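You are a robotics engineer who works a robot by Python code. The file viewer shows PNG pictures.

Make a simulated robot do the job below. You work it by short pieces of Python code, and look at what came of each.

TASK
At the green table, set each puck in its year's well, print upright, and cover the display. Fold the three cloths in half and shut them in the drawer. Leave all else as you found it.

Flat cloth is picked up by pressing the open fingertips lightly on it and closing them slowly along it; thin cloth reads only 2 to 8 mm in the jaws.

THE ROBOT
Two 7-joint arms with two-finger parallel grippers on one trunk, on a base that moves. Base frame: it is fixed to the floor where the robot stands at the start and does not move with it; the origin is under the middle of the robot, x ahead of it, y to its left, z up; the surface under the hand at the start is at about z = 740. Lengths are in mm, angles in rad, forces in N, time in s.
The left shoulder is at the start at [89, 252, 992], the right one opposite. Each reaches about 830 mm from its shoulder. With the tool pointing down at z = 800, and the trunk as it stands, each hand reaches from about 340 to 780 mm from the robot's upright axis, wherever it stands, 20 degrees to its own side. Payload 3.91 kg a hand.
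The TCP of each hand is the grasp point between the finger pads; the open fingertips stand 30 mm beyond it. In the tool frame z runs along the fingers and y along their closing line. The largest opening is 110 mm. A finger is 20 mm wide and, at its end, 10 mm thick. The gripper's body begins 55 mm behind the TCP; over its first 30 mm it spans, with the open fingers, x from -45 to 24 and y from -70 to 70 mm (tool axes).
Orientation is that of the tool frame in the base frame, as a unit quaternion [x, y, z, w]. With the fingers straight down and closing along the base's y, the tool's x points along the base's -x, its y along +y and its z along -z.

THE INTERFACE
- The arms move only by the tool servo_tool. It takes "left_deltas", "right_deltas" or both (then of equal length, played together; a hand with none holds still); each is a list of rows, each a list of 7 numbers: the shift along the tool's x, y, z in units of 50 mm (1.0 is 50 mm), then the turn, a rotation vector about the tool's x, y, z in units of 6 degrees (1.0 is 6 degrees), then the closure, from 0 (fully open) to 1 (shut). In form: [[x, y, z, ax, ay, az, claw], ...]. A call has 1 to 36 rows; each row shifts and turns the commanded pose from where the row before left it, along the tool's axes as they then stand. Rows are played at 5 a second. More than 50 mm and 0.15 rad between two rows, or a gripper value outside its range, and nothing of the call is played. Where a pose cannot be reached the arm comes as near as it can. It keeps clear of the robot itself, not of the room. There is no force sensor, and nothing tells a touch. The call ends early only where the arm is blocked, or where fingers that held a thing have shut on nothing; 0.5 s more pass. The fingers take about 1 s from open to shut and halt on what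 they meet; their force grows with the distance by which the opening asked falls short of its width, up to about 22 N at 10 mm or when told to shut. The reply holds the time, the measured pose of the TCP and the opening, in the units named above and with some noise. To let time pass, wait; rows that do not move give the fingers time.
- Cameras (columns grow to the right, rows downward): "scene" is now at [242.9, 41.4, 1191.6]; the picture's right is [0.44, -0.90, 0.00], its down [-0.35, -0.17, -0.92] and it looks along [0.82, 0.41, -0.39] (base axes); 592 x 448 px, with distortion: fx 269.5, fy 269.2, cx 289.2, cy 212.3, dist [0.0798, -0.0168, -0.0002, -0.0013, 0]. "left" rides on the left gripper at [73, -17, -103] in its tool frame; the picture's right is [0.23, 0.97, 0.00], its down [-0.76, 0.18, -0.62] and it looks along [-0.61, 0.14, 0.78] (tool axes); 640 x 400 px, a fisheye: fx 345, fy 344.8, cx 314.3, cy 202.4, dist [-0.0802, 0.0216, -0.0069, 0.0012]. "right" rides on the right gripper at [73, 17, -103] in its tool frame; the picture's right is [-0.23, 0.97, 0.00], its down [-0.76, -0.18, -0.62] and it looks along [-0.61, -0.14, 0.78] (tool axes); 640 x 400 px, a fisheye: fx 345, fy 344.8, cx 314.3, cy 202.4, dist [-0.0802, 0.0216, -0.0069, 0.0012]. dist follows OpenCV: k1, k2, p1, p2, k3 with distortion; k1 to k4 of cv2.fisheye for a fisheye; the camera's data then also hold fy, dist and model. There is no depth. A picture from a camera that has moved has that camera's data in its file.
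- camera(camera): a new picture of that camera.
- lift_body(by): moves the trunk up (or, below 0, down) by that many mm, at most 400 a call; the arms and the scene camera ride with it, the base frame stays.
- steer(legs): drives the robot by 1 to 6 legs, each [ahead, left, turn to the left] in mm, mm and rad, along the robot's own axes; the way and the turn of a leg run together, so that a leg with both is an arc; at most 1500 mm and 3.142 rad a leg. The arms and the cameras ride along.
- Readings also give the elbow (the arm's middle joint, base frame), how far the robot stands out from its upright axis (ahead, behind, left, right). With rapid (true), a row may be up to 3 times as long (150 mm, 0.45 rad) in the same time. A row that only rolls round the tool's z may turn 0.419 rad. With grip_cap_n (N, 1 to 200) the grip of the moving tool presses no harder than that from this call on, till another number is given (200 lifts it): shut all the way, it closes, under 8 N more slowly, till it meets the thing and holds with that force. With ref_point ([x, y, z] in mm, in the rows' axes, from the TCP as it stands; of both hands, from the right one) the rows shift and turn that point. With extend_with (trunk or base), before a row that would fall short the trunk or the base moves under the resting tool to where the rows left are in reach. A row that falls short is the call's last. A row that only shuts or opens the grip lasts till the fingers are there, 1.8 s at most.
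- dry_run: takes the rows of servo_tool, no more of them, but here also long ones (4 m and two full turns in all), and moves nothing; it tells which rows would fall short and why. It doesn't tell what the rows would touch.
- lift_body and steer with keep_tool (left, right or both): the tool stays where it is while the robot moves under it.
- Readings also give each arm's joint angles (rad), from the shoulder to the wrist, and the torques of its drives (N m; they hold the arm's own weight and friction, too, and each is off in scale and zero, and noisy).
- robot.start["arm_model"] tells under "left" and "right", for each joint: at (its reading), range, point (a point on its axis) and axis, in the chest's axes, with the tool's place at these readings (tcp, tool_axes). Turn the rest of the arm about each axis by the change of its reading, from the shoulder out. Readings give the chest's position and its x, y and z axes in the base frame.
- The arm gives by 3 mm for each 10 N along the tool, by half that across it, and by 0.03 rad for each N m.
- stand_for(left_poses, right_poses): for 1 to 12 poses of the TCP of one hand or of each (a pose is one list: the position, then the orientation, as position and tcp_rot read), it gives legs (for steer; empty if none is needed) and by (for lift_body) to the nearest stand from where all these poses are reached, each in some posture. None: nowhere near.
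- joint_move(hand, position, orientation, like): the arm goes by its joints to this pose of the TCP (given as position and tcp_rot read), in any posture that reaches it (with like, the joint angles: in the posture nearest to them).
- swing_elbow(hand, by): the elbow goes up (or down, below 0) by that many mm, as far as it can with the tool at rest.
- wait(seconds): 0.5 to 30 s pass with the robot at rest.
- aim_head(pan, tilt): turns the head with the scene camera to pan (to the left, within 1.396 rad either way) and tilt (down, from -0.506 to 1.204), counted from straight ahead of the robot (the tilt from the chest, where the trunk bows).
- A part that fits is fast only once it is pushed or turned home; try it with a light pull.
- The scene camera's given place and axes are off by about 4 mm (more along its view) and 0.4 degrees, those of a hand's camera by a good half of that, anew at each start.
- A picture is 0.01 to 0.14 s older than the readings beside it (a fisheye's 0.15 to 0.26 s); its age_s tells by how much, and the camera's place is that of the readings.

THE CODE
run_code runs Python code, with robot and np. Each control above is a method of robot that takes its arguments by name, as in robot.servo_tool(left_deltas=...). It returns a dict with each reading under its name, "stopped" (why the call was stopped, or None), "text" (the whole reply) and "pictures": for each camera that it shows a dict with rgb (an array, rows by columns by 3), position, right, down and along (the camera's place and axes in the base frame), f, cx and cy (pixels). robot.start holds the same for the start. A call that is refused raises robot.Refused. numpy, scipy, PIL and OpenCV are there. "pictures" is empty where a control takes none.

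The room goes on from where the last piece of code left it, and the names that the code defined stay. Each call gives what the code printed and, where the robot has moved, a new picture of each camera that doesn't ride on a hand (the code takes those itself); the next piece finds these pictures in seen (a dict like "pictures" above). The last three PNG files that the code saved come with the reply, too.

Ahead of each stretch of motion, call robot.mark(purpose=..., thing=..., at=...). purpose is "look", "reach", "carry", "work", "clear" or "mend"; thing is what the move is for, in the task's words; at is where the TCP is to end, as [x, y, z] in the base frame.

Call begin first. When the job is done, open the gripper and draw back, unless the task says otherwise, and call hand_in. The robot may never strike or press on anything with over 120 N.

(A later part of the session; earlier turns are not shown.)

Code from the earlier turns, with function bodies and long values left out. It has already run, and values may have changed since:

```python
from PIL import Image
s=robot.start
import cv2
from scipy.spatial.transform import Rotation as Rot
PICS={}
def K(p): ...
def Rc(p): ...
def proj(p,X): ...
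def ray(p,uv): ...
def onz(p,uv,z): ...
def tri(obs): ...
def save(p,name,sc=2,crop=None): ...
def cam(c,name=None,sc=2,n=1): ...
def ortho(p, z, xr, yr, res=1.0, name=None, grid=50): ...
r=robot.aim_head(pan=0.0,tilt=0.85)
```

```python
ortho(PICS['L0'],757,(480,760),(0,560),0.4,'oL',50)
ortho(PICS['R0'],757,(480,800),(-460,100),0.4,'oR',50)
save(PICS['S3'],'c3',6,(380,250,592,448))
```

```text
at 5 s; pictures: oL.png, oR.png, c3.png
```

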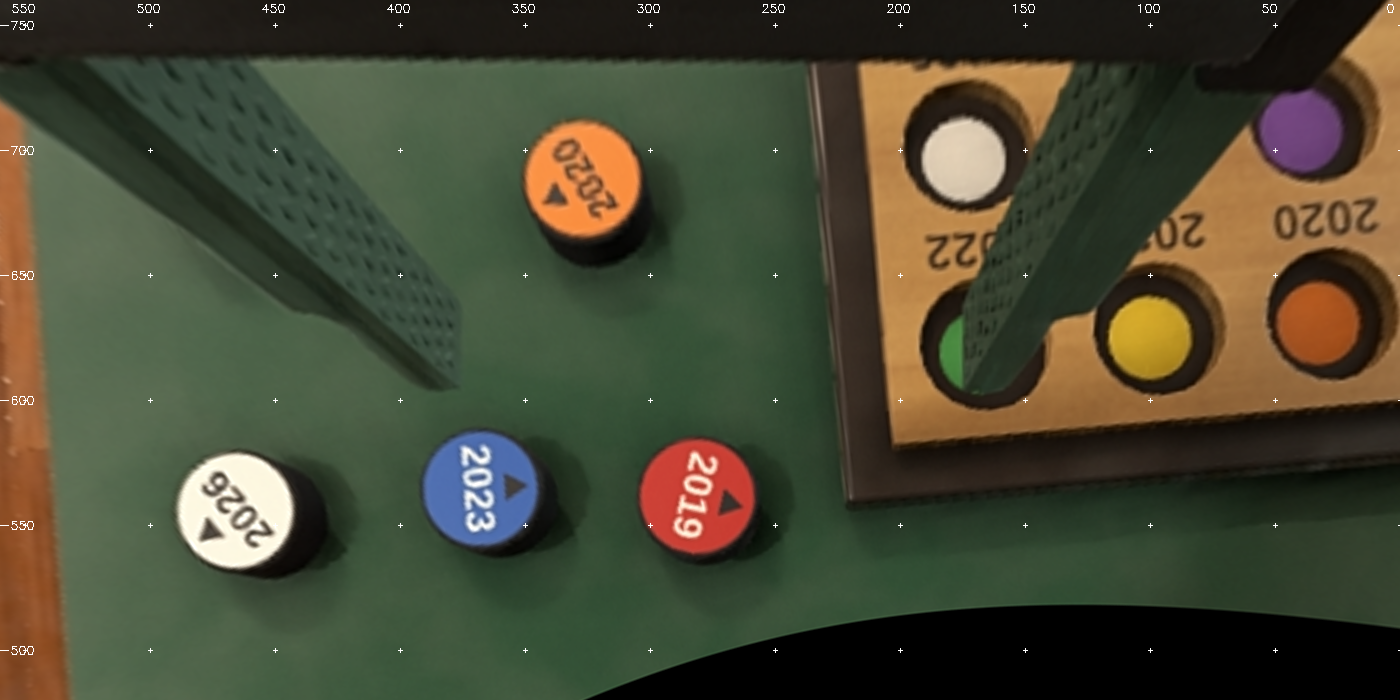

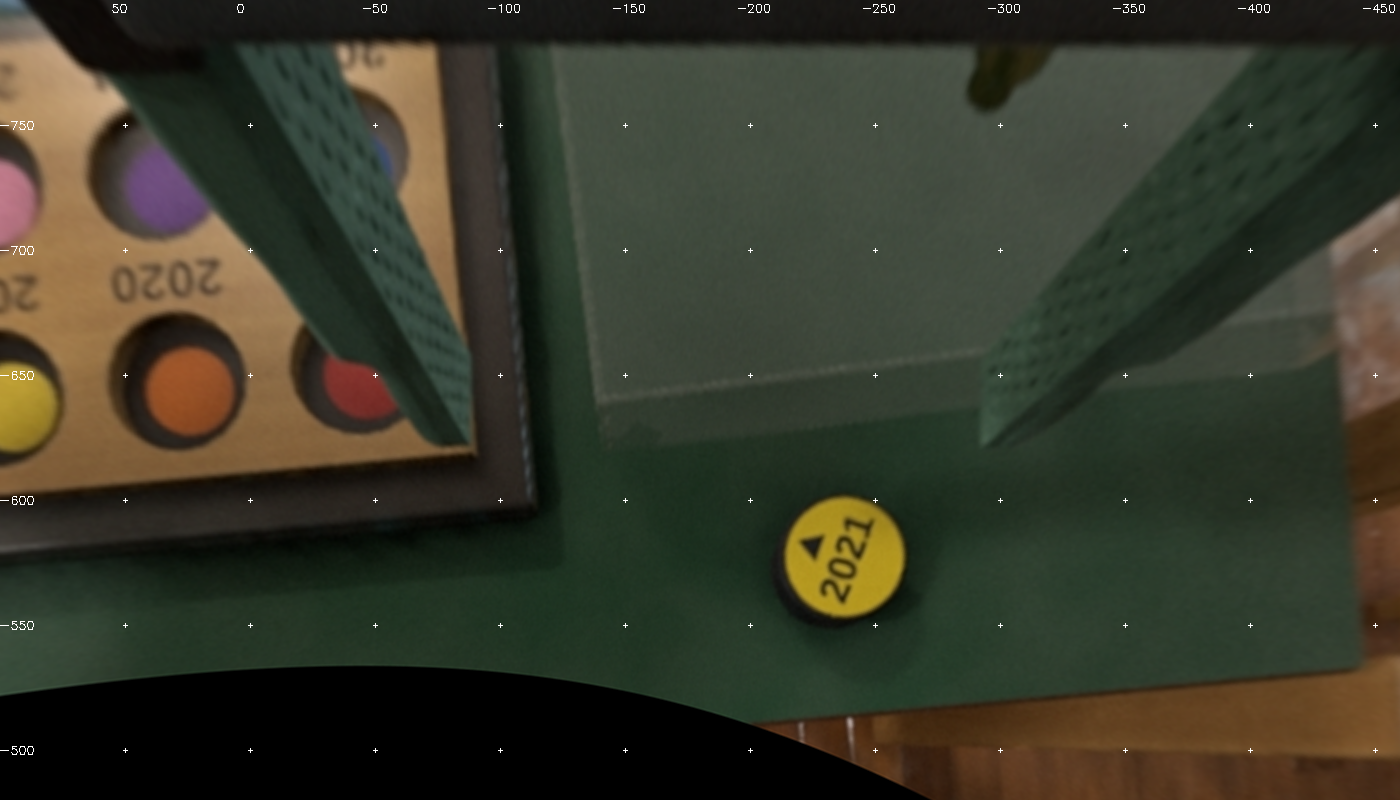

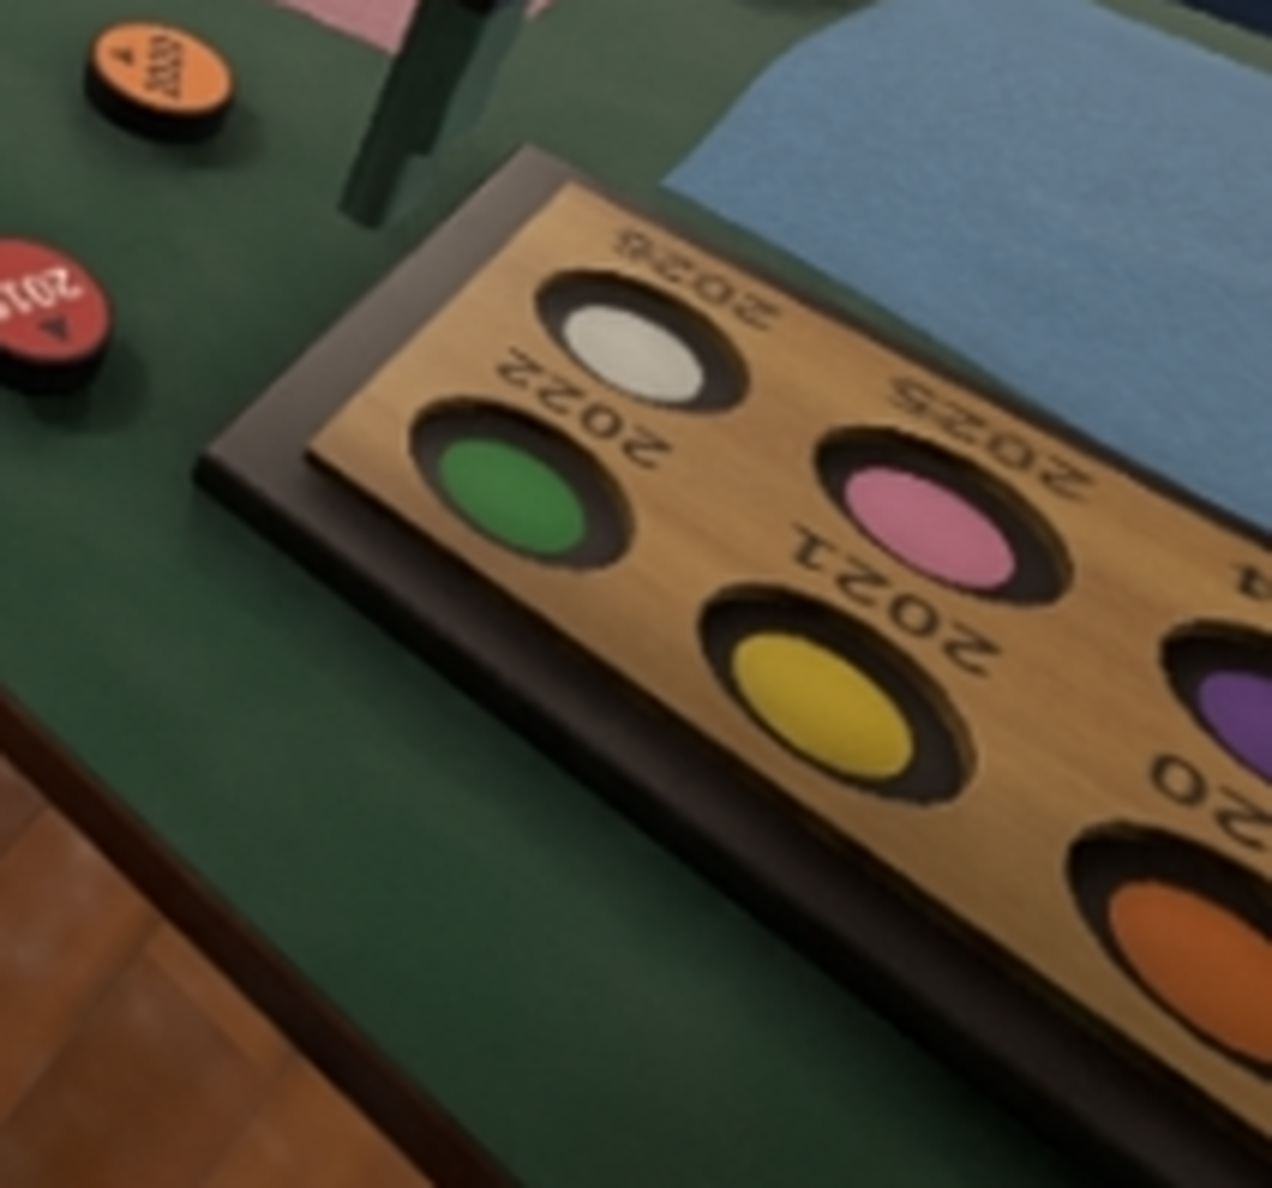

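```python
from scipy.optimize import least_squares
from scipy.ndimage import map_coordinates, gaussian_filter
def samp(img,uv):
    return np.stack([map_coordinates(img[...,k],[uv[:,1],uv[:,0]],order=1,mode='nearest') for k in range(3)],1)
def disc_edges(p,c,r,span=5.0,n=72,col=None,sig=0.5):
    """edge pixels of a coloured disc with dark surround, searching radially in the plane z=c[2]"""
    img=np.stack([gaussian_filter(p['rgb'][...,k].astype(float),sig) for k in range(3)],-1)
    rs=np.arange(r-span,r+span,0.1); out=[]; 
    for a in np.linspace(0,2*np.pi,n,endpoint=False):
        P=np.array(c)+np.c_[rs*np.cos(a),rs*np.sin(a),0*rs]
        uv=proj(p,P)
        if uv.min()<1 or uv[:,0].max()>img.shape[1]-2 or uv[:,1].max()>img.shape[0]-2: continue
        v=samp(img,uv).max(1)
        g=-np.gradient(gaussian_filter(v,5))
        i=np.argmax(g)
        if i<3 or i>len(rs)-4: continue
        w=np.clip(g-0.5*g[i],0,None); lo=i; hi=i
        while lo>0 and w[lo-1]>0: lo-=1
        while hi<len(w)-1 and w[hi+1]>0: hi+=1
        ii=np.arange(lo,hi+1); t=(w[ii]*ii).sum()/w[ii].sum()
        out.append([np.interp(t,np.arange(len(rs)),uv[:,0]),np.interp(t,np.arange(len(rs)),uv[:,1]),g[i]])
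    out=np.array(out)
    if len(out)==0: return np.zeros((0,2))
    return out[out[:,2]>0.35*np.percentile(out[:,2],75),:2]
def circ_fit(P,c0,r0,fixr=False):
    f=lambda q: np.hypot(P[:,0]-q[0],P[:,1]-q[1])-(r0 if fixr else q[2])
    q=least_squares(f,[c0[0],c0[1],r0],loss='cauchy',f_scale=0.3).x
    return q,f(q)
def find_disc(p,c,r,span=7.0,its=3):
    c=np.array(c,float); 
    for i in range(its):
        e=disc_edges(p,c,r,span if i==0 else max(3.0,span/2))
        if len(e)<12: return None
        P=onz(p,e,c[2]); q,res=circ_fit(P,c,r,fixr=(i==0)); c[:2]=q[:2]
        if i>0: r=q[2]
    ok=np.abs(res)<0.8
    return dict(c=c.copy(),r=r,e=e[ok],n=int(ok.sum()),rms=float(np.sqrt((res[ok]**2).mean())) if ok.any() else 9)
def blob(p,c,rad,hsvc=None):
    pass
pk={'2019':(562,281),'2023':(564,368),'2026':(555,466),'2020':(688,327),'2025':(692,482),'2021':(577,-236),'2022':(885,-66),'2024':(990,262)}
wl={'2019':(648,-42),'2020':(641,29),'2021':(635,100),'2022':(628,171),'2023':(729,-35),'2024':(722,36),'2025':(716,107),'2026':(709,178)}
OBS={}
for nm in ['L0','R0','S0','S1','S2','S3']:
    p=PICS[nm]; dbg=cv2.resize(p['rgb'],None,fx=3,fy=3,interpolation=cv2.INTER_CUBIC)
    for kind,d,z,r in (('p',pk,755,23.5),('w',wl,751,17.5)):
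        for y,xy in d.items():
            f=find_disc(p,[*xy,z],r,span=10)
            if f and f['n']>=40:
                OBS[(nm,kind+y)]=f
                print(nm,kind,y,f['c'],round(f['r'],2),f['n'],round(f['rms'],2))
```

```text
L0 p 2019 [562.1 281.6 755. ] 22.97 72 0.07
L0 p 2023 [565.2 368.9 755. ] 22.91 72 0.06
L0 p 2026 [556.3 467.7 755. ] 23.11 72 0.1
L0 p 2020 [690.  327.7 755. ] 23.02 72 0.13
code6:21: RuntimeWarning: invalid value encountered in scalar divide
  ii=np.arange(lo,hi+1); t=(w[ii]*ii).sum()/w[ii].sum()
L0 w 2019 [640.3 -41.5 751. ] 16.67 61 0.19
L0 w 2020 [634.3  27.6 751. ] 16.85 72 0.11
L0 w 2021 [628.3  96.7 751. ] 16.94 72 0.1
L0 w 2023 [719.3 -34.4 751. ] 16.5 56 0.19
L0 w 2024 [713.2  34.7 751. ] 16.47 57 0.25
L0 w 2026 [701.3 172.9 751. ] 17.0 72 0.14
R0 p 2021 [ 578.  -238.3  755. ] 23.99 72 0.07
R0 p 2024 [1003.8  262.4  755. ] 20.54 47 0.42
R0 w 2020 [647.3  28.8 751. ] 17.91 72 0.09
R0 w 2021 [640.9 101.8 751. ] 17.96 72 0.21
R0 w 2025 [724.8 110.4 751. ] 17.84 60 0.18
R0 w 2026 [718.2 183.5 751. ] 18.09 54 0.24
S0 p 2019 [563.  286.8 755. ] 23.71 71 0.25
S0 p 2023 [565.6 375.9 755. ] 23.47 65 0.32
S0 p 2026 [556.4 476.9 755. ] 23.64 70 0.33
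S0 p 2020 [694.  335.2 755. ] 23.82 63 0.37
S0 p 2025 [696.9 490.3 755. ] 24.24 47 0.35
S0 p 2022 [883.8 -70.6 755. ] 23.23 50 0.35
S0 p 2024 [986.3 260.3 755. ] 20.73 45 0.36
S0 w 2019 [646.3 -41.9 751. ] 17.14 72 0.17
S0 w 2020 [639.8  29.  751. ] 17.22 72 0.14
S0 w 2021 [633.2  99.8 751. ] 17.27 72 0.15
S0 w 2022 [626.8 170.7 751. ] 17.05 72 0.17
S0 w 2023 [727.4 -34.2 751. ] 17.13 63 0.23
S0 w 2024 [720.7  36.6 751. ] 16.62 56 0.25
S0 w 2025 [714.4 107.5 751. ] 17.26 71 0.3
S0 w 2026 [708.1 178.3 751. ] 17.07 68 0.29
S1 p 2019 [565.7 289.1 755. ] 23.85 69 0.35
S1 p 2023 [568.4 378.6 755. ] 23.49 63 0.29
S1 p 2020 [697.6 337.6 755. ] 23.93 68 0.31
S1 p 2025 [700.2 493.  755. ] 24.09 41 0.34
S1 p 2021 [ 574.  -229.8  755. ] 23.68 72 0.19
S1 p 2022 [885. -69. 755.] 21.02 46 0.42
S1 p 2024 [992.4 262.2 755. ] 21.45 47 0.35
S1 w 2019 [650.  -40.1 751. ] 16.92 68 0.26
S1 w 2020 [643.3  31.1 751. ] 17.23 63 0.28
S1 w 2021 [636.7 102.3 751. ] 17.21 72 0.22
S1 w 2022 [631.8 173.6 751. ] 15.24 56 0.35
S1 w 2023 [731.5 -32.5 751. ] 16.76 60 0.28
S1 w 2024 [725.1  38.7 751. ] 16.35 50 0.29
S1 w 2025 [718.2 109.8 751. ] 16.93 62 0.23
S1 w 2026 [711.8 180.7 751. ] 16.97 64 0.38
S2 p 2021 [ 577.7 -229.3  755. ] 23.66 72 0.2
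S2 p 2022 [890.7 -69.3 755. ] 23.28 55 0.27
S2 w 2019 [652.9 -39.3 751. ] 17.14 72 0.23
S2 w 2023 [734.2 -31.8 751. ] 17.11 62 0.24
S3 p 2019 [562.3 284.6 755. ] 23.69 71 0.25
S3 p 2023 [564.7 373.6 755. ] 23.47 65 0.33
S3 p 2026 [555.8 474.8 755. ] 23.77 64 0.33
S3 p 2020 [693.3 332.8 755. ] 23.91 66 0.39
S3 p 2025 [695.8 488.2 755. ] 24.01 60 0.41
S3 p 2024 [987.2 257.9 755. ] 21.97 47 0.36
S3 w 2020 [639.4  26.3 751. ] 17.27 43 0.17
S3 w 2021 [632.9  97.1 751. ] 17.35 72 0.15
S3 w 2022 [626.5 168.1 751. ] 17.12 72 0.26
S3 w 2025 [713.9 104.7 751. ] 17.3 66 0.24
S3 w 2026 [707.6 175.5 751. ] 17.17 68 0.24
at 5 s; pictures: none, as the robot has not moved
```

```python
CAMT={'left':dict(position=np.array([73,-17,-103.])),'right':dict(position=np.array([73,17,-103.]))}
def pose(r,h): return np.array(r[h+'_position'],float),Rot.from_quat(r[h+'_tcp_rot']).as_matrix()
def toolcam(p,P,R):
    q=dict(p); q['position']=R.T@(p['position']-P)
    for k in ('right','down','along'): q[k]=R.T@p[k]
    return q
for h,nm in (('left','L0'),('right','R0')):
    P,R=pose(s,h); q=toolcam(PICS[nm],P,R); print(h,q['position'],np.round(Rc(q),4).tolist())
    sc=6; ims=[]
    im=cv2.resize(q['rgb'],None,fx=sc,fy=sc,interpolation=cv2.INTER_CUBIC)
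    im=np.clip((im/255.)**0.6*255,0,255).astype(np.uint8)
    for sg in (-1,1):
        pts=[[x,sg*y,30] for x,y in ((10,55),(-10,55),(-10,65),(10,65))]+[[10,sg*55,0],[-10,sg*55,0]]
        uv=(proj(q,pts)+0.5)*sc-0.5
        for u in uv: cv2.circle(im,tuple(np.round(u).astype(int)),3,(255,0,0),-1)
        c=uv[:4].mean(0).astype(int); ims.append(im[c[1]-150:c[1]+550,c[0]-350:c[0]+350].copy()); print((c-[350,150])/sc)
    Image.fromarray(np.hstack(ims)).save(h+'f.png')
```

```text
left [  73.2  -17.1 -103.1] [[0.228, 0.9737, 0.0033], [-0.7601, 0.18, -0.6245], [-0.6085, 0.1399, 0.7811]]
[127.5  99. ]
[376.8 149.5]
right [  72.9   18.1 -102.5] [[-0.227, 0.9738, 0.0012], [-0.7607, -0.1765, -0.6247], [-0.6082, -0.1427, 0.7809]]
[134.7 149.7]
[384.8  99.7]
at 5 s; pictures: leftf.png, rightf.png
```

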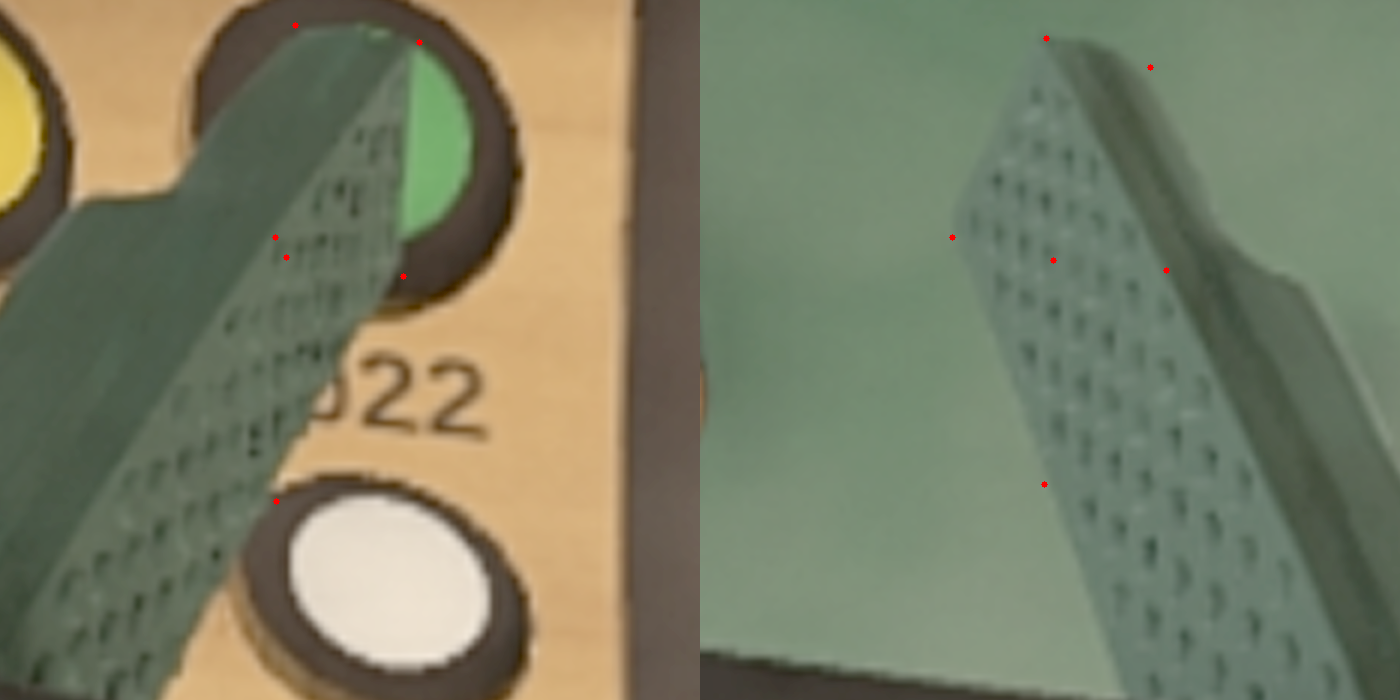

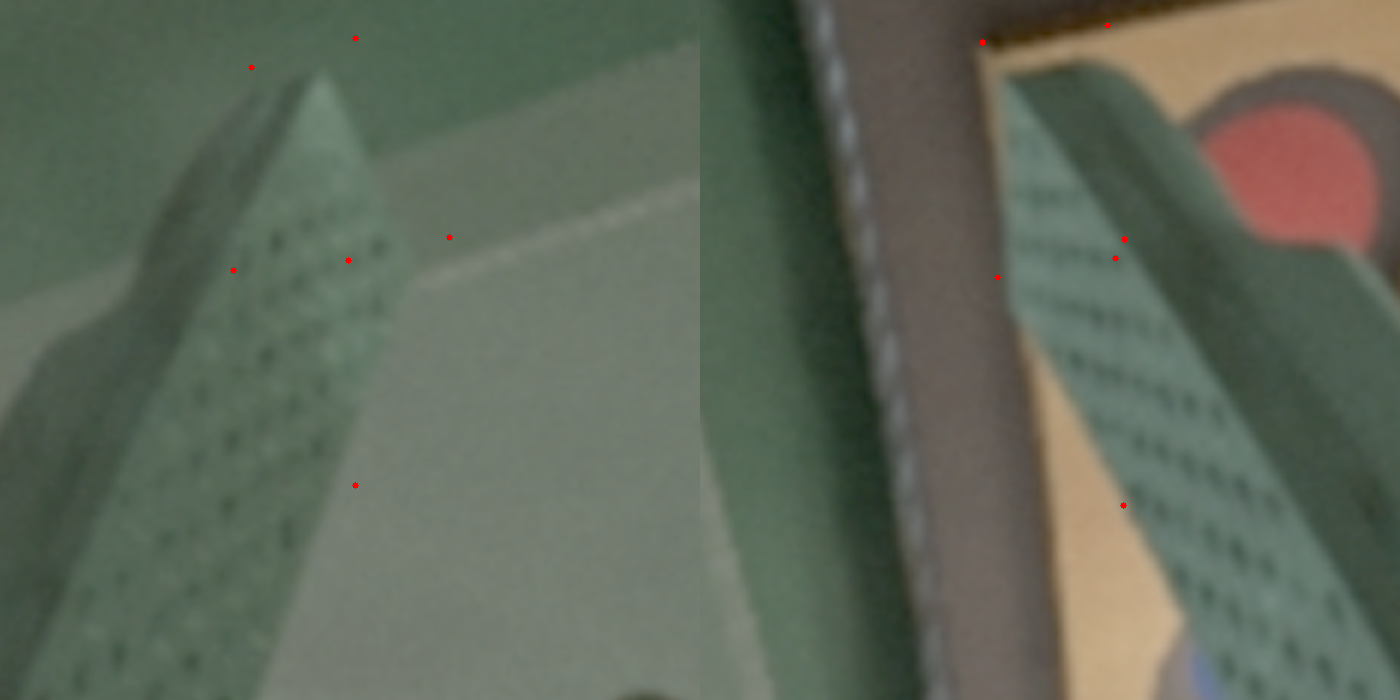

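```python
def nomcam(h):
    p=PICS['L0' if h=='left' else 'R0']; P,R=pose(s,h); return toolcam(p,P,R)
# nominal mounts from the exact arm model (mirror-symmetric): average the two
qL=nomcam('left'); qR=nomcam('right')
M=np.diag([1,-1,1.]); RR=Rc(qR)@M; RR[0]*=-1
Rm=Rot.from_matrix(np.array([Rc(qL),RR])).mean().as_matrix(); print(np.round(Rm,4).tolist())
def corr(p,d):
    """d: shift (cam axes, mm) and rotation (cam axes, rad)"""
    q=dict(p); R=Rc(p); q['position']=p['position']+R.T@d[:3]
    R2=Rot.from_rotvec(d[3:6]).as_matrix().T@R
    q['right'],q['down'],q['along']=R2; return q
def px(o,u,off=0): return [o[0]+(u[0]-off+0.5)/6-0.5,o[1]+(u[1]+0.5)/6-0.5]
FT=np.array([[9.7,-55,30],[-9.7,-55,30],[9.7,55,30],[-9.7,55,30]])
fobs={'left':np.array([px((127.5,99),(411,44)),px((127.5,99),(400,265)),px((376.83,149.5),(1044,38),700),px((376.83,149.5),(950,222),700)]),
      'right':np.array([px((134.67,149.67),(321,72)),px((134.67,149.67),(415,262)),px((384.83,99.67),(1000,76),700),px((384.83,99.67),(1010,303),700)])}
sobs={'left':(np.array([(236,480),(429,523),(903,586),(1029,593)])+.5)/2-.5,'right':(np.array([(205,633),(330,635),(833,582),(1039,532)])+.5)/2-.5}
tq={'left':qL,'right':qR}
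good=[k for k,f in OBS.items() if f['n']>=54 and not(k[1] in('p2024',) or k==('S1','w2022') or (k[0]=='L0' and k[1] in('w2024','w2023')))]
pn=sorted({k[1] for k in good if k[1][0]=='p'})
def wellxy(y,q):
    i=int(y)-2019; u=np.array([np.cos(q[2]),np.sin(q[2])]); v=np.array([-u[1],u[0]])
    return q[:2]+u*((i//4)-0.5)*q[3]+v*((i%4)-1.5)*q[4]
def unpack(x):
    return dict(dL=x[0:6],dR=x[6:12],dS=x[12:18],oL=x[18:24],oR=x[24:30],w=x[30:35],zw=x[35],rw=x[36],zp=x[37],rp=x[38],scr=x[39:43],pk=x[43:].reshape(-1,2))
def shiftcam(p,o,P):
    q=dict(p); R=Rot.from_rotvec(o[3:]).as_matrix(); q['position']=P+o[:3]+R@(p['position']-P)
    for k in('right','down','along'): q[k]=R@p[k]
    return q
def resid(x):
    u=unpack(x); out=[]
    cams={}
    for nm in ['S0','S1','S2','S3']: cams[nm]=corr(PICS[nm],u['dS'])
    cams['L0']=shiftcam(corr(PICS['L0'],u['dL']),u['oL'],pose(s,'left')[0]); cams['R0']=shiftcam(corr(PICS['R0'],u['dR']),u['oR'],pose(s,'right')[0])
    for k in good:
        e=OBS[k]['e'][::3]; 
        if k[1][0]=='w': c=wellxy(k[1][1:],u['w']); z=u['zw']; r=u['rw']
        else: c=u['pk'][pn.index(k[1])]; z=u['zp']; r=u['rp']
        P=onz(cams[k[0]],e,z); out.append((np.hypot(*(P[:,:2]-c).T)-r)/(0.8 if k[0][0]=='S' else 0.4))
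    for h,d in(('left',u['dL']),('right',u['dR'])):
        q=corr(tq[h],d); out.append((proj(q,FT)-fobs[h]).ravel()/0.8)
        sx,sz,y1,y2=u['scr']; out.append((proj(q,[[sx,-y2,sz],[sx,-y1,sz],[sx,y1,sz],[sx,y2,sz]])-sobs[h]).ravel()/0.8)
        out.append(d/[2.5,2.5,4,.005,.005,.005])
    out+= [u['dS']/[4,4,6,.007,.007,.007],u['oL']/[3,3,3,.005,.005,.005],u['oR']/[3,3,3,.005,.005,.005]]
    return np.concatenate(out)
x0=np.r_[np.zeros(30),[678,68,0.09,81,71],751,17.2,755,23.6,[22,-62,28,50],np.array([pk[n[1:]] for n in pn],float).ravel()]
sol=least_squares(resid,x0,loss='soft_l1',x_scale='jac'); U=unpack(sol.x)
for k,v in U.items(): print(k,np.round(v,4).tolist())
print(pn, np.sqrt(np.mean(sol.fun**2)))
sd=unpack(np.sqrt(np.diag(np.linalg.inv(sol.jac.T@sol.jac))))
print({k:np.round(v,3).tolist() for k,v in sd.items() if k!='pk'})
for h,d in(('left',U['dL']),('right',U['dR'])): print(proj(corr(tq[h],d),FT)-fobs[h], corr(tq[h],d)['position'])
```

```text
[[0.2274, 0.9738, 0.001], [-0.7604, 0.1782, -0.6245], [-0.6084, 0.1413, 0.781]]
dL [-0.478, 0.5938, 0.0666, 0.0001, 0.0035, 0.0022]
dR [0.3477, -3.2609, 5.0732, -0.0007, 0.0031, -0.0023]
dS [4.2666, -1.1629, 2.0452, -0.0013, 0.0011, 0.0003]
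oL [1.1445, 0.5302, 6.2558, -0.0077, -0.0042, 0.0027]
oR [-2.7723, 3.8485, 3.0565, -0.0043, 0.0098, -0.0031]
w [675.3289, 64.3076, 0.0913, 80.2111, 70.2505]
zw 756.127
rw 17.0056
zp 756.272
rp 23.5148
scr [23.0115, -62.6704, 24.8823, 45.4103]
pk [[565.6821, 282.4364], [696.28, 330.2117], [573.6925, -233.1136], [885.5043, -74.1901], [568.4304, 371.3928], [698.4879, 484.7868], [559.0793, 471.8016]]
['p2019', 'p2020', 'p2021', 'p2022', 'p2023', 'p2025', 'p2026'] 0.46545013908670996
{'dL': [0.523, 0.503, 0.485, 0.003, 0.003, 0.002], 'dR': [0.519, 0.524, 0.468, 0.004, 0.003, 0.002], 'dS': [0.334, 0.467, 0.625, 0.001, 0.001, 0.0], 'oL': [2.141, 1.593, 1.358, 0.003, 0.004, 0.003], 'oR': [2.22, 1.052, 1.476, 0.003, 0.004, 0.003], 'w': [3.336, 0.5, 0.001, 0.532, 0.454], 'zw': 2.913, 'rw': 0.114, 'zp': 2.903, 'rp': 0.156, 'scr': [0.923, 0.75, 0.445, 0.778]}
[[ 0.9 -0.8]
 [ 0.2  0.2]
 [-0.2 -1. ]
 [ 0.3  0.5]] [  72.6  -17.5 -103.4]
[[ 0.3 -0.1]
 [ 0.7  1.2]
 [-0.1 -0.7]
 [ 0.3  0.5]] [ 72.3  18.2 -96.5]
at 5 s; pictures: none, as the robot has not moved
```

```python
DC={'left':U['dL'].copy(),'right':U['dR'].copy(),'scene':U['dS'].copy()}
CL0=shiftcam(corr(PICS['L0'],U['dL']),U['oL'],pose(s,'left')[0]); CR0=shiftcam(corr(PICS['R0'],U['dR']),U['oR'],pose(s,'right')[0])
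CS={n:corr(PICS[n],U['dS']) for n in ['S0','S1','S2','S3']}
def circ(c,r,n=36): a=np.linspace(0,2*np.pi,n,endpoint=False); return np.array(c)+np.c_[r*np.cos(a),r*np.sin(a),0*a]
def overlay(p,sets,name,crop=None,sc=4,gam=0.65,rad=1):
    im=p['rgb']
    x0,y0,x1,y1=crop or (0,0,im.shape[1],im.shape[0])
    im=cv2.resize(im[y0:y1,x0:x1],None,fx=sc,fy=sc,interpolation=cv2.INTER_CUBIC)
    im=np.ascontiguousarray(np.clip((im/255.)**gam*255,0,255).astype(np.uint8))
    cols=[(255,0,0),(0,255,255),(255,0,255),(255,255,0),(0,255,0),(255,255,255)]
    for i,S in enumerate(sets):
        for u in (proj(p,S)-[x0,y0]+0.5)*sc-0.5:
            if np.abs(u).max()<5000: cv2.circle(im,tuple(int(v) for v in np.round(u)),rad,cols[i%6],-1)
    Image.fromarray(im).save(name+'.png')
W=lambda y,z: [*wellxy(y,U['w']),z]
overlay(CL0,[np.vstack([circ(W(y,762.1),26.5) for y in wl]),np.vstack([circ(W(y,756.1),26.5) for y in wl])],'a',(0,40,280,250),5)
overlay(CL0,[np.vstack([circ([*c,756.3],24.0) for c in U['pk']]),np.vstack([circ([*c,740.3],24.0) for c in U['pk']])],'b',(290,30,570,250),5)
overlay(CR0,[np.vstack([circ(W(y,762.1),26.5) for y in wl]),np.vstack([circ(W(y,756.1),26.5) for y in wl])],'c',(360,40,640,260),5)
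```

```text
at 5 s; pictures: a.png, b.png, c.png
```

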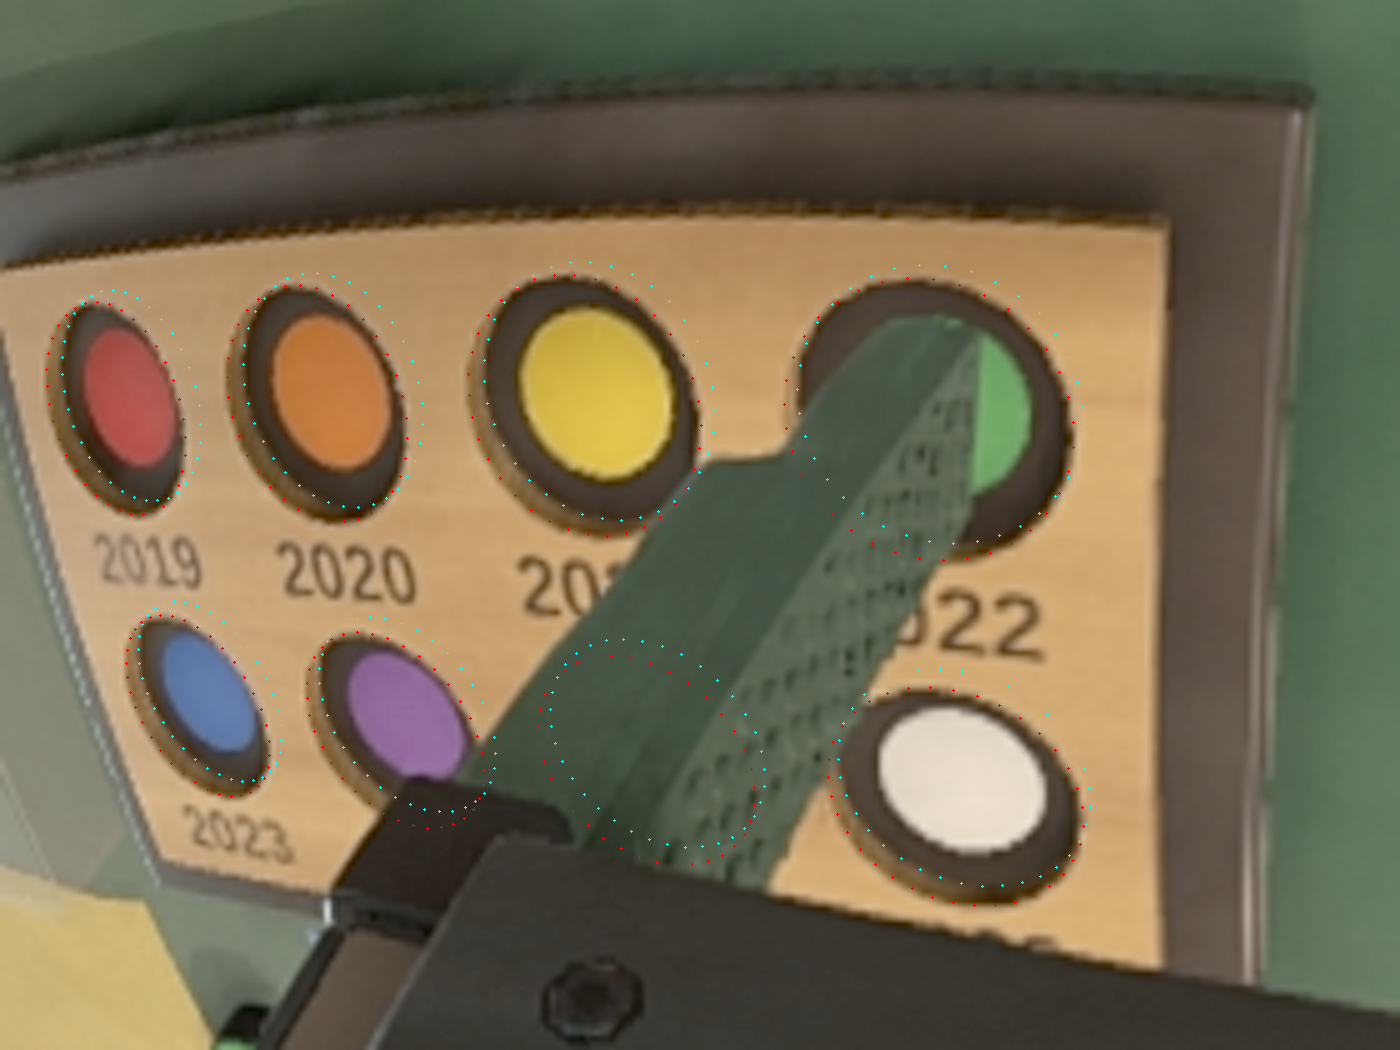

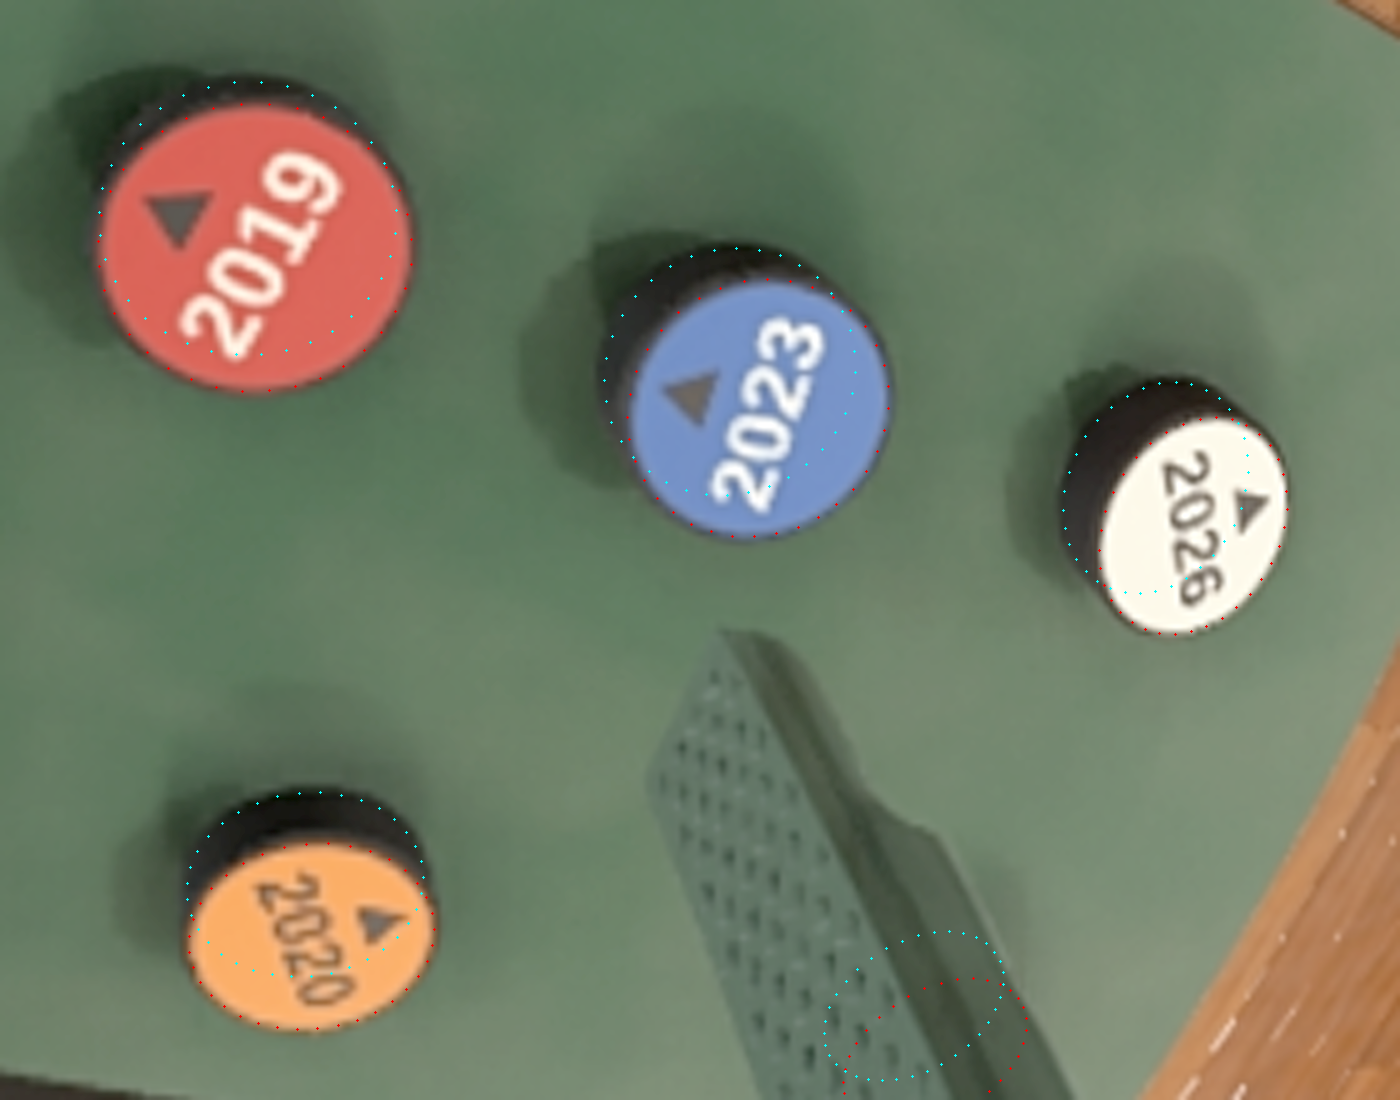

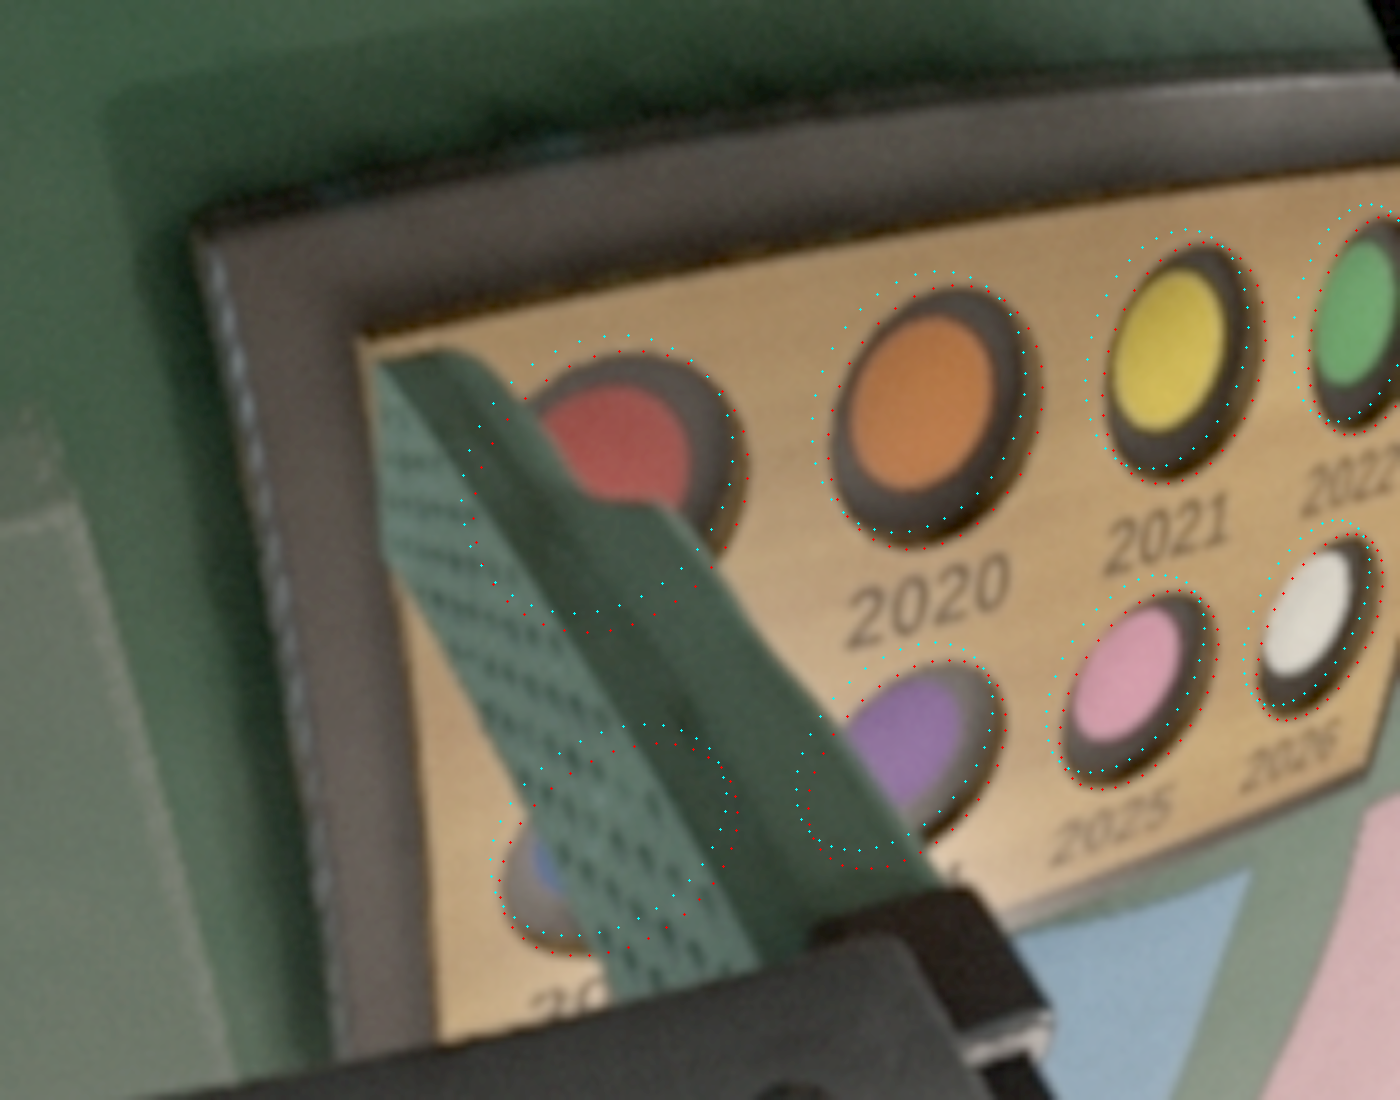

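```python
R0=np.diag([-1,1,-1.])
def RZ(deg): return Rot.from_euler('z',deg,degrees=True).as_matrix()
def down(yaw): return RZ(yaw)@R0
def yawof(R): return np.degrees(np.arctan2(-R[1,0],-R[0,0]))
def wrap(a): return (a+180)%360-180
def claw(w): return float(np.clip(1-w/110.,0,1))
ST={'r':robot.camera(camera='scene')}
print(ST['r'].keys())
LAST=dict(s); GR={'left':0.0,'right':0.0}
def upd(r):
    for k,v in r.items():
        if k not in('pictures',): LAST[k]=v
    return r
upd(ST['r'])
def cur(h): return pose(LAST,h)
def show(h=None):
    for hh in ([h] if h else ['left','right']):
        P,R=cur(hh); print(hh,P,'yaw %.1f'%yawof(R),'z-axis',np.round(R[:,2],3).tolist(),'w',LAST[hh+'_gripper_width'],'q',LAST[hh+'_joint angles'],'elbow',LAST[hh+'_elbow'])
    print('t',LAST['time_s'],'stopped',LAST['stopped'],'chest',LAST['chest position'],'base',LAST['robot x, y, heading'])
def rows_from(P,R,poses):
    rows=[]
    for p,r,c in poses:
        d=R.T@(p-P)/50.; w=Rot.from_matrix(R.T@r).as_rotvec()/np.radians(6)
        rows.append([*map(float,d),*map(float,w),float(c)]); P,R=p,r
    return rows
def rounded(pts,rad):
    pts=[np.array(p,float) for p in pts]; out=[pts[0]]
    for i in range(1,len(pts)-1):
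        a,b,c=pts[i-1],pts[i],pts[i+1]; la=np.linalg.norm(a-b); lc=np.linalg.norm(c-b)
        ra=min(rad,la*(0.7 if i==1 else 0.5)); rc=min(rad,lc*(0.7 if i==len(pts)-2 else 0.5))
        A=b+(a-b)/max(la,1e-9)*ra; C=b+(c-b)/max(lc,1e-9)*rc
        for t in np.linspace(0,1,12): out.append((1-t)**2*A+2*t*(1-t)*b+t*t*C)
    out.append(pts[-1]); out=np.array(out)
    sl=np.r_[0,np.cumsum(np.linalg.norm(np.diff(out,axis=0),axis=1))]+np.arange(len(out))*1e-9
    return out,sl
def ease(t,a=0.25):
    t=np.clip(t,0,1); v=1/(1-a)
    return np.where(t<a,v*t*t/(2*a),np.where(t>1-a,1-v*(1-t)**2/(2*a),v*(t-a/2)))
def plan(P,R,c0,pts,R1=None,c1=None,v=42.,w=0.14,rad=40,rspan=(0,1),cspan=(0,1),dyaw=None,n=None):
    """rounded path through pts; the turn runs over rspan, the grip over cspan (fractions of the way)"""
    path,sl=rounded([P]+list(pts),rad); R1=R if R1 is None else R1; c1=c0 if c1 is None else c1
    if dyaw is None: dyaw=0.
    rest=Rot.from_matrix((RZ(dyaw)@R).T@R1).as_rotvec()
    for N in ([n] if n else range(1,200)):
        u=ease(np.arange(1,N+1)/N); out=[]
        for f in u:
            p=np.array([np.interp(f*sl[-1],sl,path[:,k]) for k in range(3)])
            g=np.clip((f-rspan[0])/(rspan[1]-rspan[0]),0,1); k=np.clip((f-cspan[0])/(cspan[1]-cspan[0]),0,1)
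            out.append((p,RZ(dyaw*g)@R@Rot.from_rotvec(rest*g).as_matrix(),c0+(c1-c0)*k))
        rw=np.array(rows_from(P,R,out))
        if n or (np.linalg.norm(rw[:,:3],axis=1).max()*50<=v and np.linalg.norm(rw[:,3:6],axis=1).max()*np.radians(6)<=w): return out
def run(plans,dry=False,quiet=False,**kw):
    """plans: {hand: poses}"""
    N=max(len(v) for v in plans.values()); rw={}
    for h,ps in plans.items():
        ps=list(ps)+[ps[-1]]*(N-len(ps)); rw[h]=rows_from(*cur(h),ps)
    if dry:
        r=robot.dry_run(**{h+'_deltas':v for h,v in rw.items()}); print(r['text']); return r
    for i in range(0,N,36):
        r=upd(robot.servo_tool(**{h+'_deltas':v[i:i+36] for h,v in rw.items()},**kw))
        for h in rw: GR[h]=rw[h][min(i+35,N-1)][6]
        if r['stopped']: print('STOPPED',r['text']); break
    if not quiet:
        for h,ps in plans.items():
            P,R=cur(h); print(h,'rows',N,'at',P,'err',P-ps[-1][0],'rot err deg',np.degrees(Rot.from_matrix(R@ps[-1][1].T).as_rotvec()),'w',LAST[h+'_gripper_width'],'q',LAST[h+'_joint angles'])
    return r
def P_(h,pts,yaw=None,R1=None,c1=None,**kw):
    P,R=cur(h); dy=None
    if yaw is not None:
        if R1 is None: R1=down(yaw)
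        dy=wrap(yaw-YAW[h]) if False else yaw-YAW[h]
    return plan(P,R,GR[h],pts,R1,c1,dyaw=dy,**kw)
YAW={'left':0.,'right':0.}
def arrow(p,c):
    """direction (deg, base frame) of the dark triangle on a puck's top"""
    a=np.radians(np.arange(0,360,1.0)); g=p['rgb'].astype(float)
    res=0.25; xs=np.arange(-24,24,res); X,Y=np.meshgrid(xs,xs,indexing='ij')
    v=samp(g,proj(p,np.c_[X.ravel()+c[0],Y.ravel()+c[1],np.full(X.size,c[2])])).reshape(*X.shape,3)
    rr=np.hypot(X,Y); bg=np.median(v[(rr>20)&(rr<22)],0)
    dark=np.clip(1-v.max(2)/bg.max(),0,1); best=[]
    for t in a:
        u=X*np.cos(t)+Y*np.sin(t); w=-X*np.sin(t)+Y*np.cos(t)
        m=(u>9.5)&(np.abs(w)<(19-u)*0.6); ring=(u>7.8)&(np.abs(w)<16)&(rr<21.5)&~((u>8.5)&(np.abs(w)<(21-u)*0.6))
        best.append(dark[m].mean()-dark[ring].mean())
    i=int(np.argmax(best)); return wrap(float(i)),best[i],v
ims=[]
for y,cm in (('2019',CL0),('2020',CL0),('2023',CL0),('2026',CL0),('2021',CR0),('2025',CS['S3']),('2022',CS['S2']),('2024',CS['S3'])):
    if 'p'+y in pn: c=[*U['pk'][pn.index('p'+y)],756.3]
    else: c=find_disc(cm,[990,255,756.3],23.5,8)['c']
    an,sc_,v=arrow(cm,c); pk[y]=(c[0],c[1],an); print(y,np.array(c),an,round(sc_,2),'turn',wrap(185.2-an)); ims.append(v[::-1,::-1])
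Image.fromarray(np.hstack(ims).astype(np.uint8)).save('a.png')
for y in wl: print(y,wellxy(y,U['w']))
q=lambda R: Rot.from_matrix(R).as_quat().tolist()
print(robot.stand_for(left_poses=[[990,255,778,*q(down(-90))],[719,33,790,*q(down(90))]],right_poses=[[885,-74,778,*q(down(88))],[626,166,790,*q(down(-87))]])['text'])
```

```text
dict_keys(['stopped', 'text', 'taken', 'pictures'])
2019 [565.7 282.4 756.3] -103.0 0.57 turn -71.80000000000001
2020 [696.3 330.2 756.3] 123.0 0.49 turn 62.19999999999999
2023 [568.4 371.4 756.3] -85.0 0.5 turn -89.80000000000001
2026 [559.1 471.8 756.3] 130.0 0.5 turn 55.19999999999999
2021 [ 573.7 -233.1  756.3] 71.0 0.56 turn 114.19999999999999
2025 [698.5 484.8 756.3] -126.0 0.15 turn -48.80000000000001
2022 [885.5 -74.2 756.3] 7.0 0.27 turn 178.2
2024 [989.3 255.7 756.3] 6.0 0.06 turn 179.2
2019 [645.  -44.3]
2020 [638.6  25.7]
2021 [632.2  95.6]
2022 [625.8 165.6]
2023 [724.9 -37. ]
2024 [718.5  33. ]
2025 [712.1 102.9]
2026 [705.7 172.9]
legs: [[375.0, 75.0, 0.0]]
by: 0.0
at 5 s; pictures: scene, a.png
```

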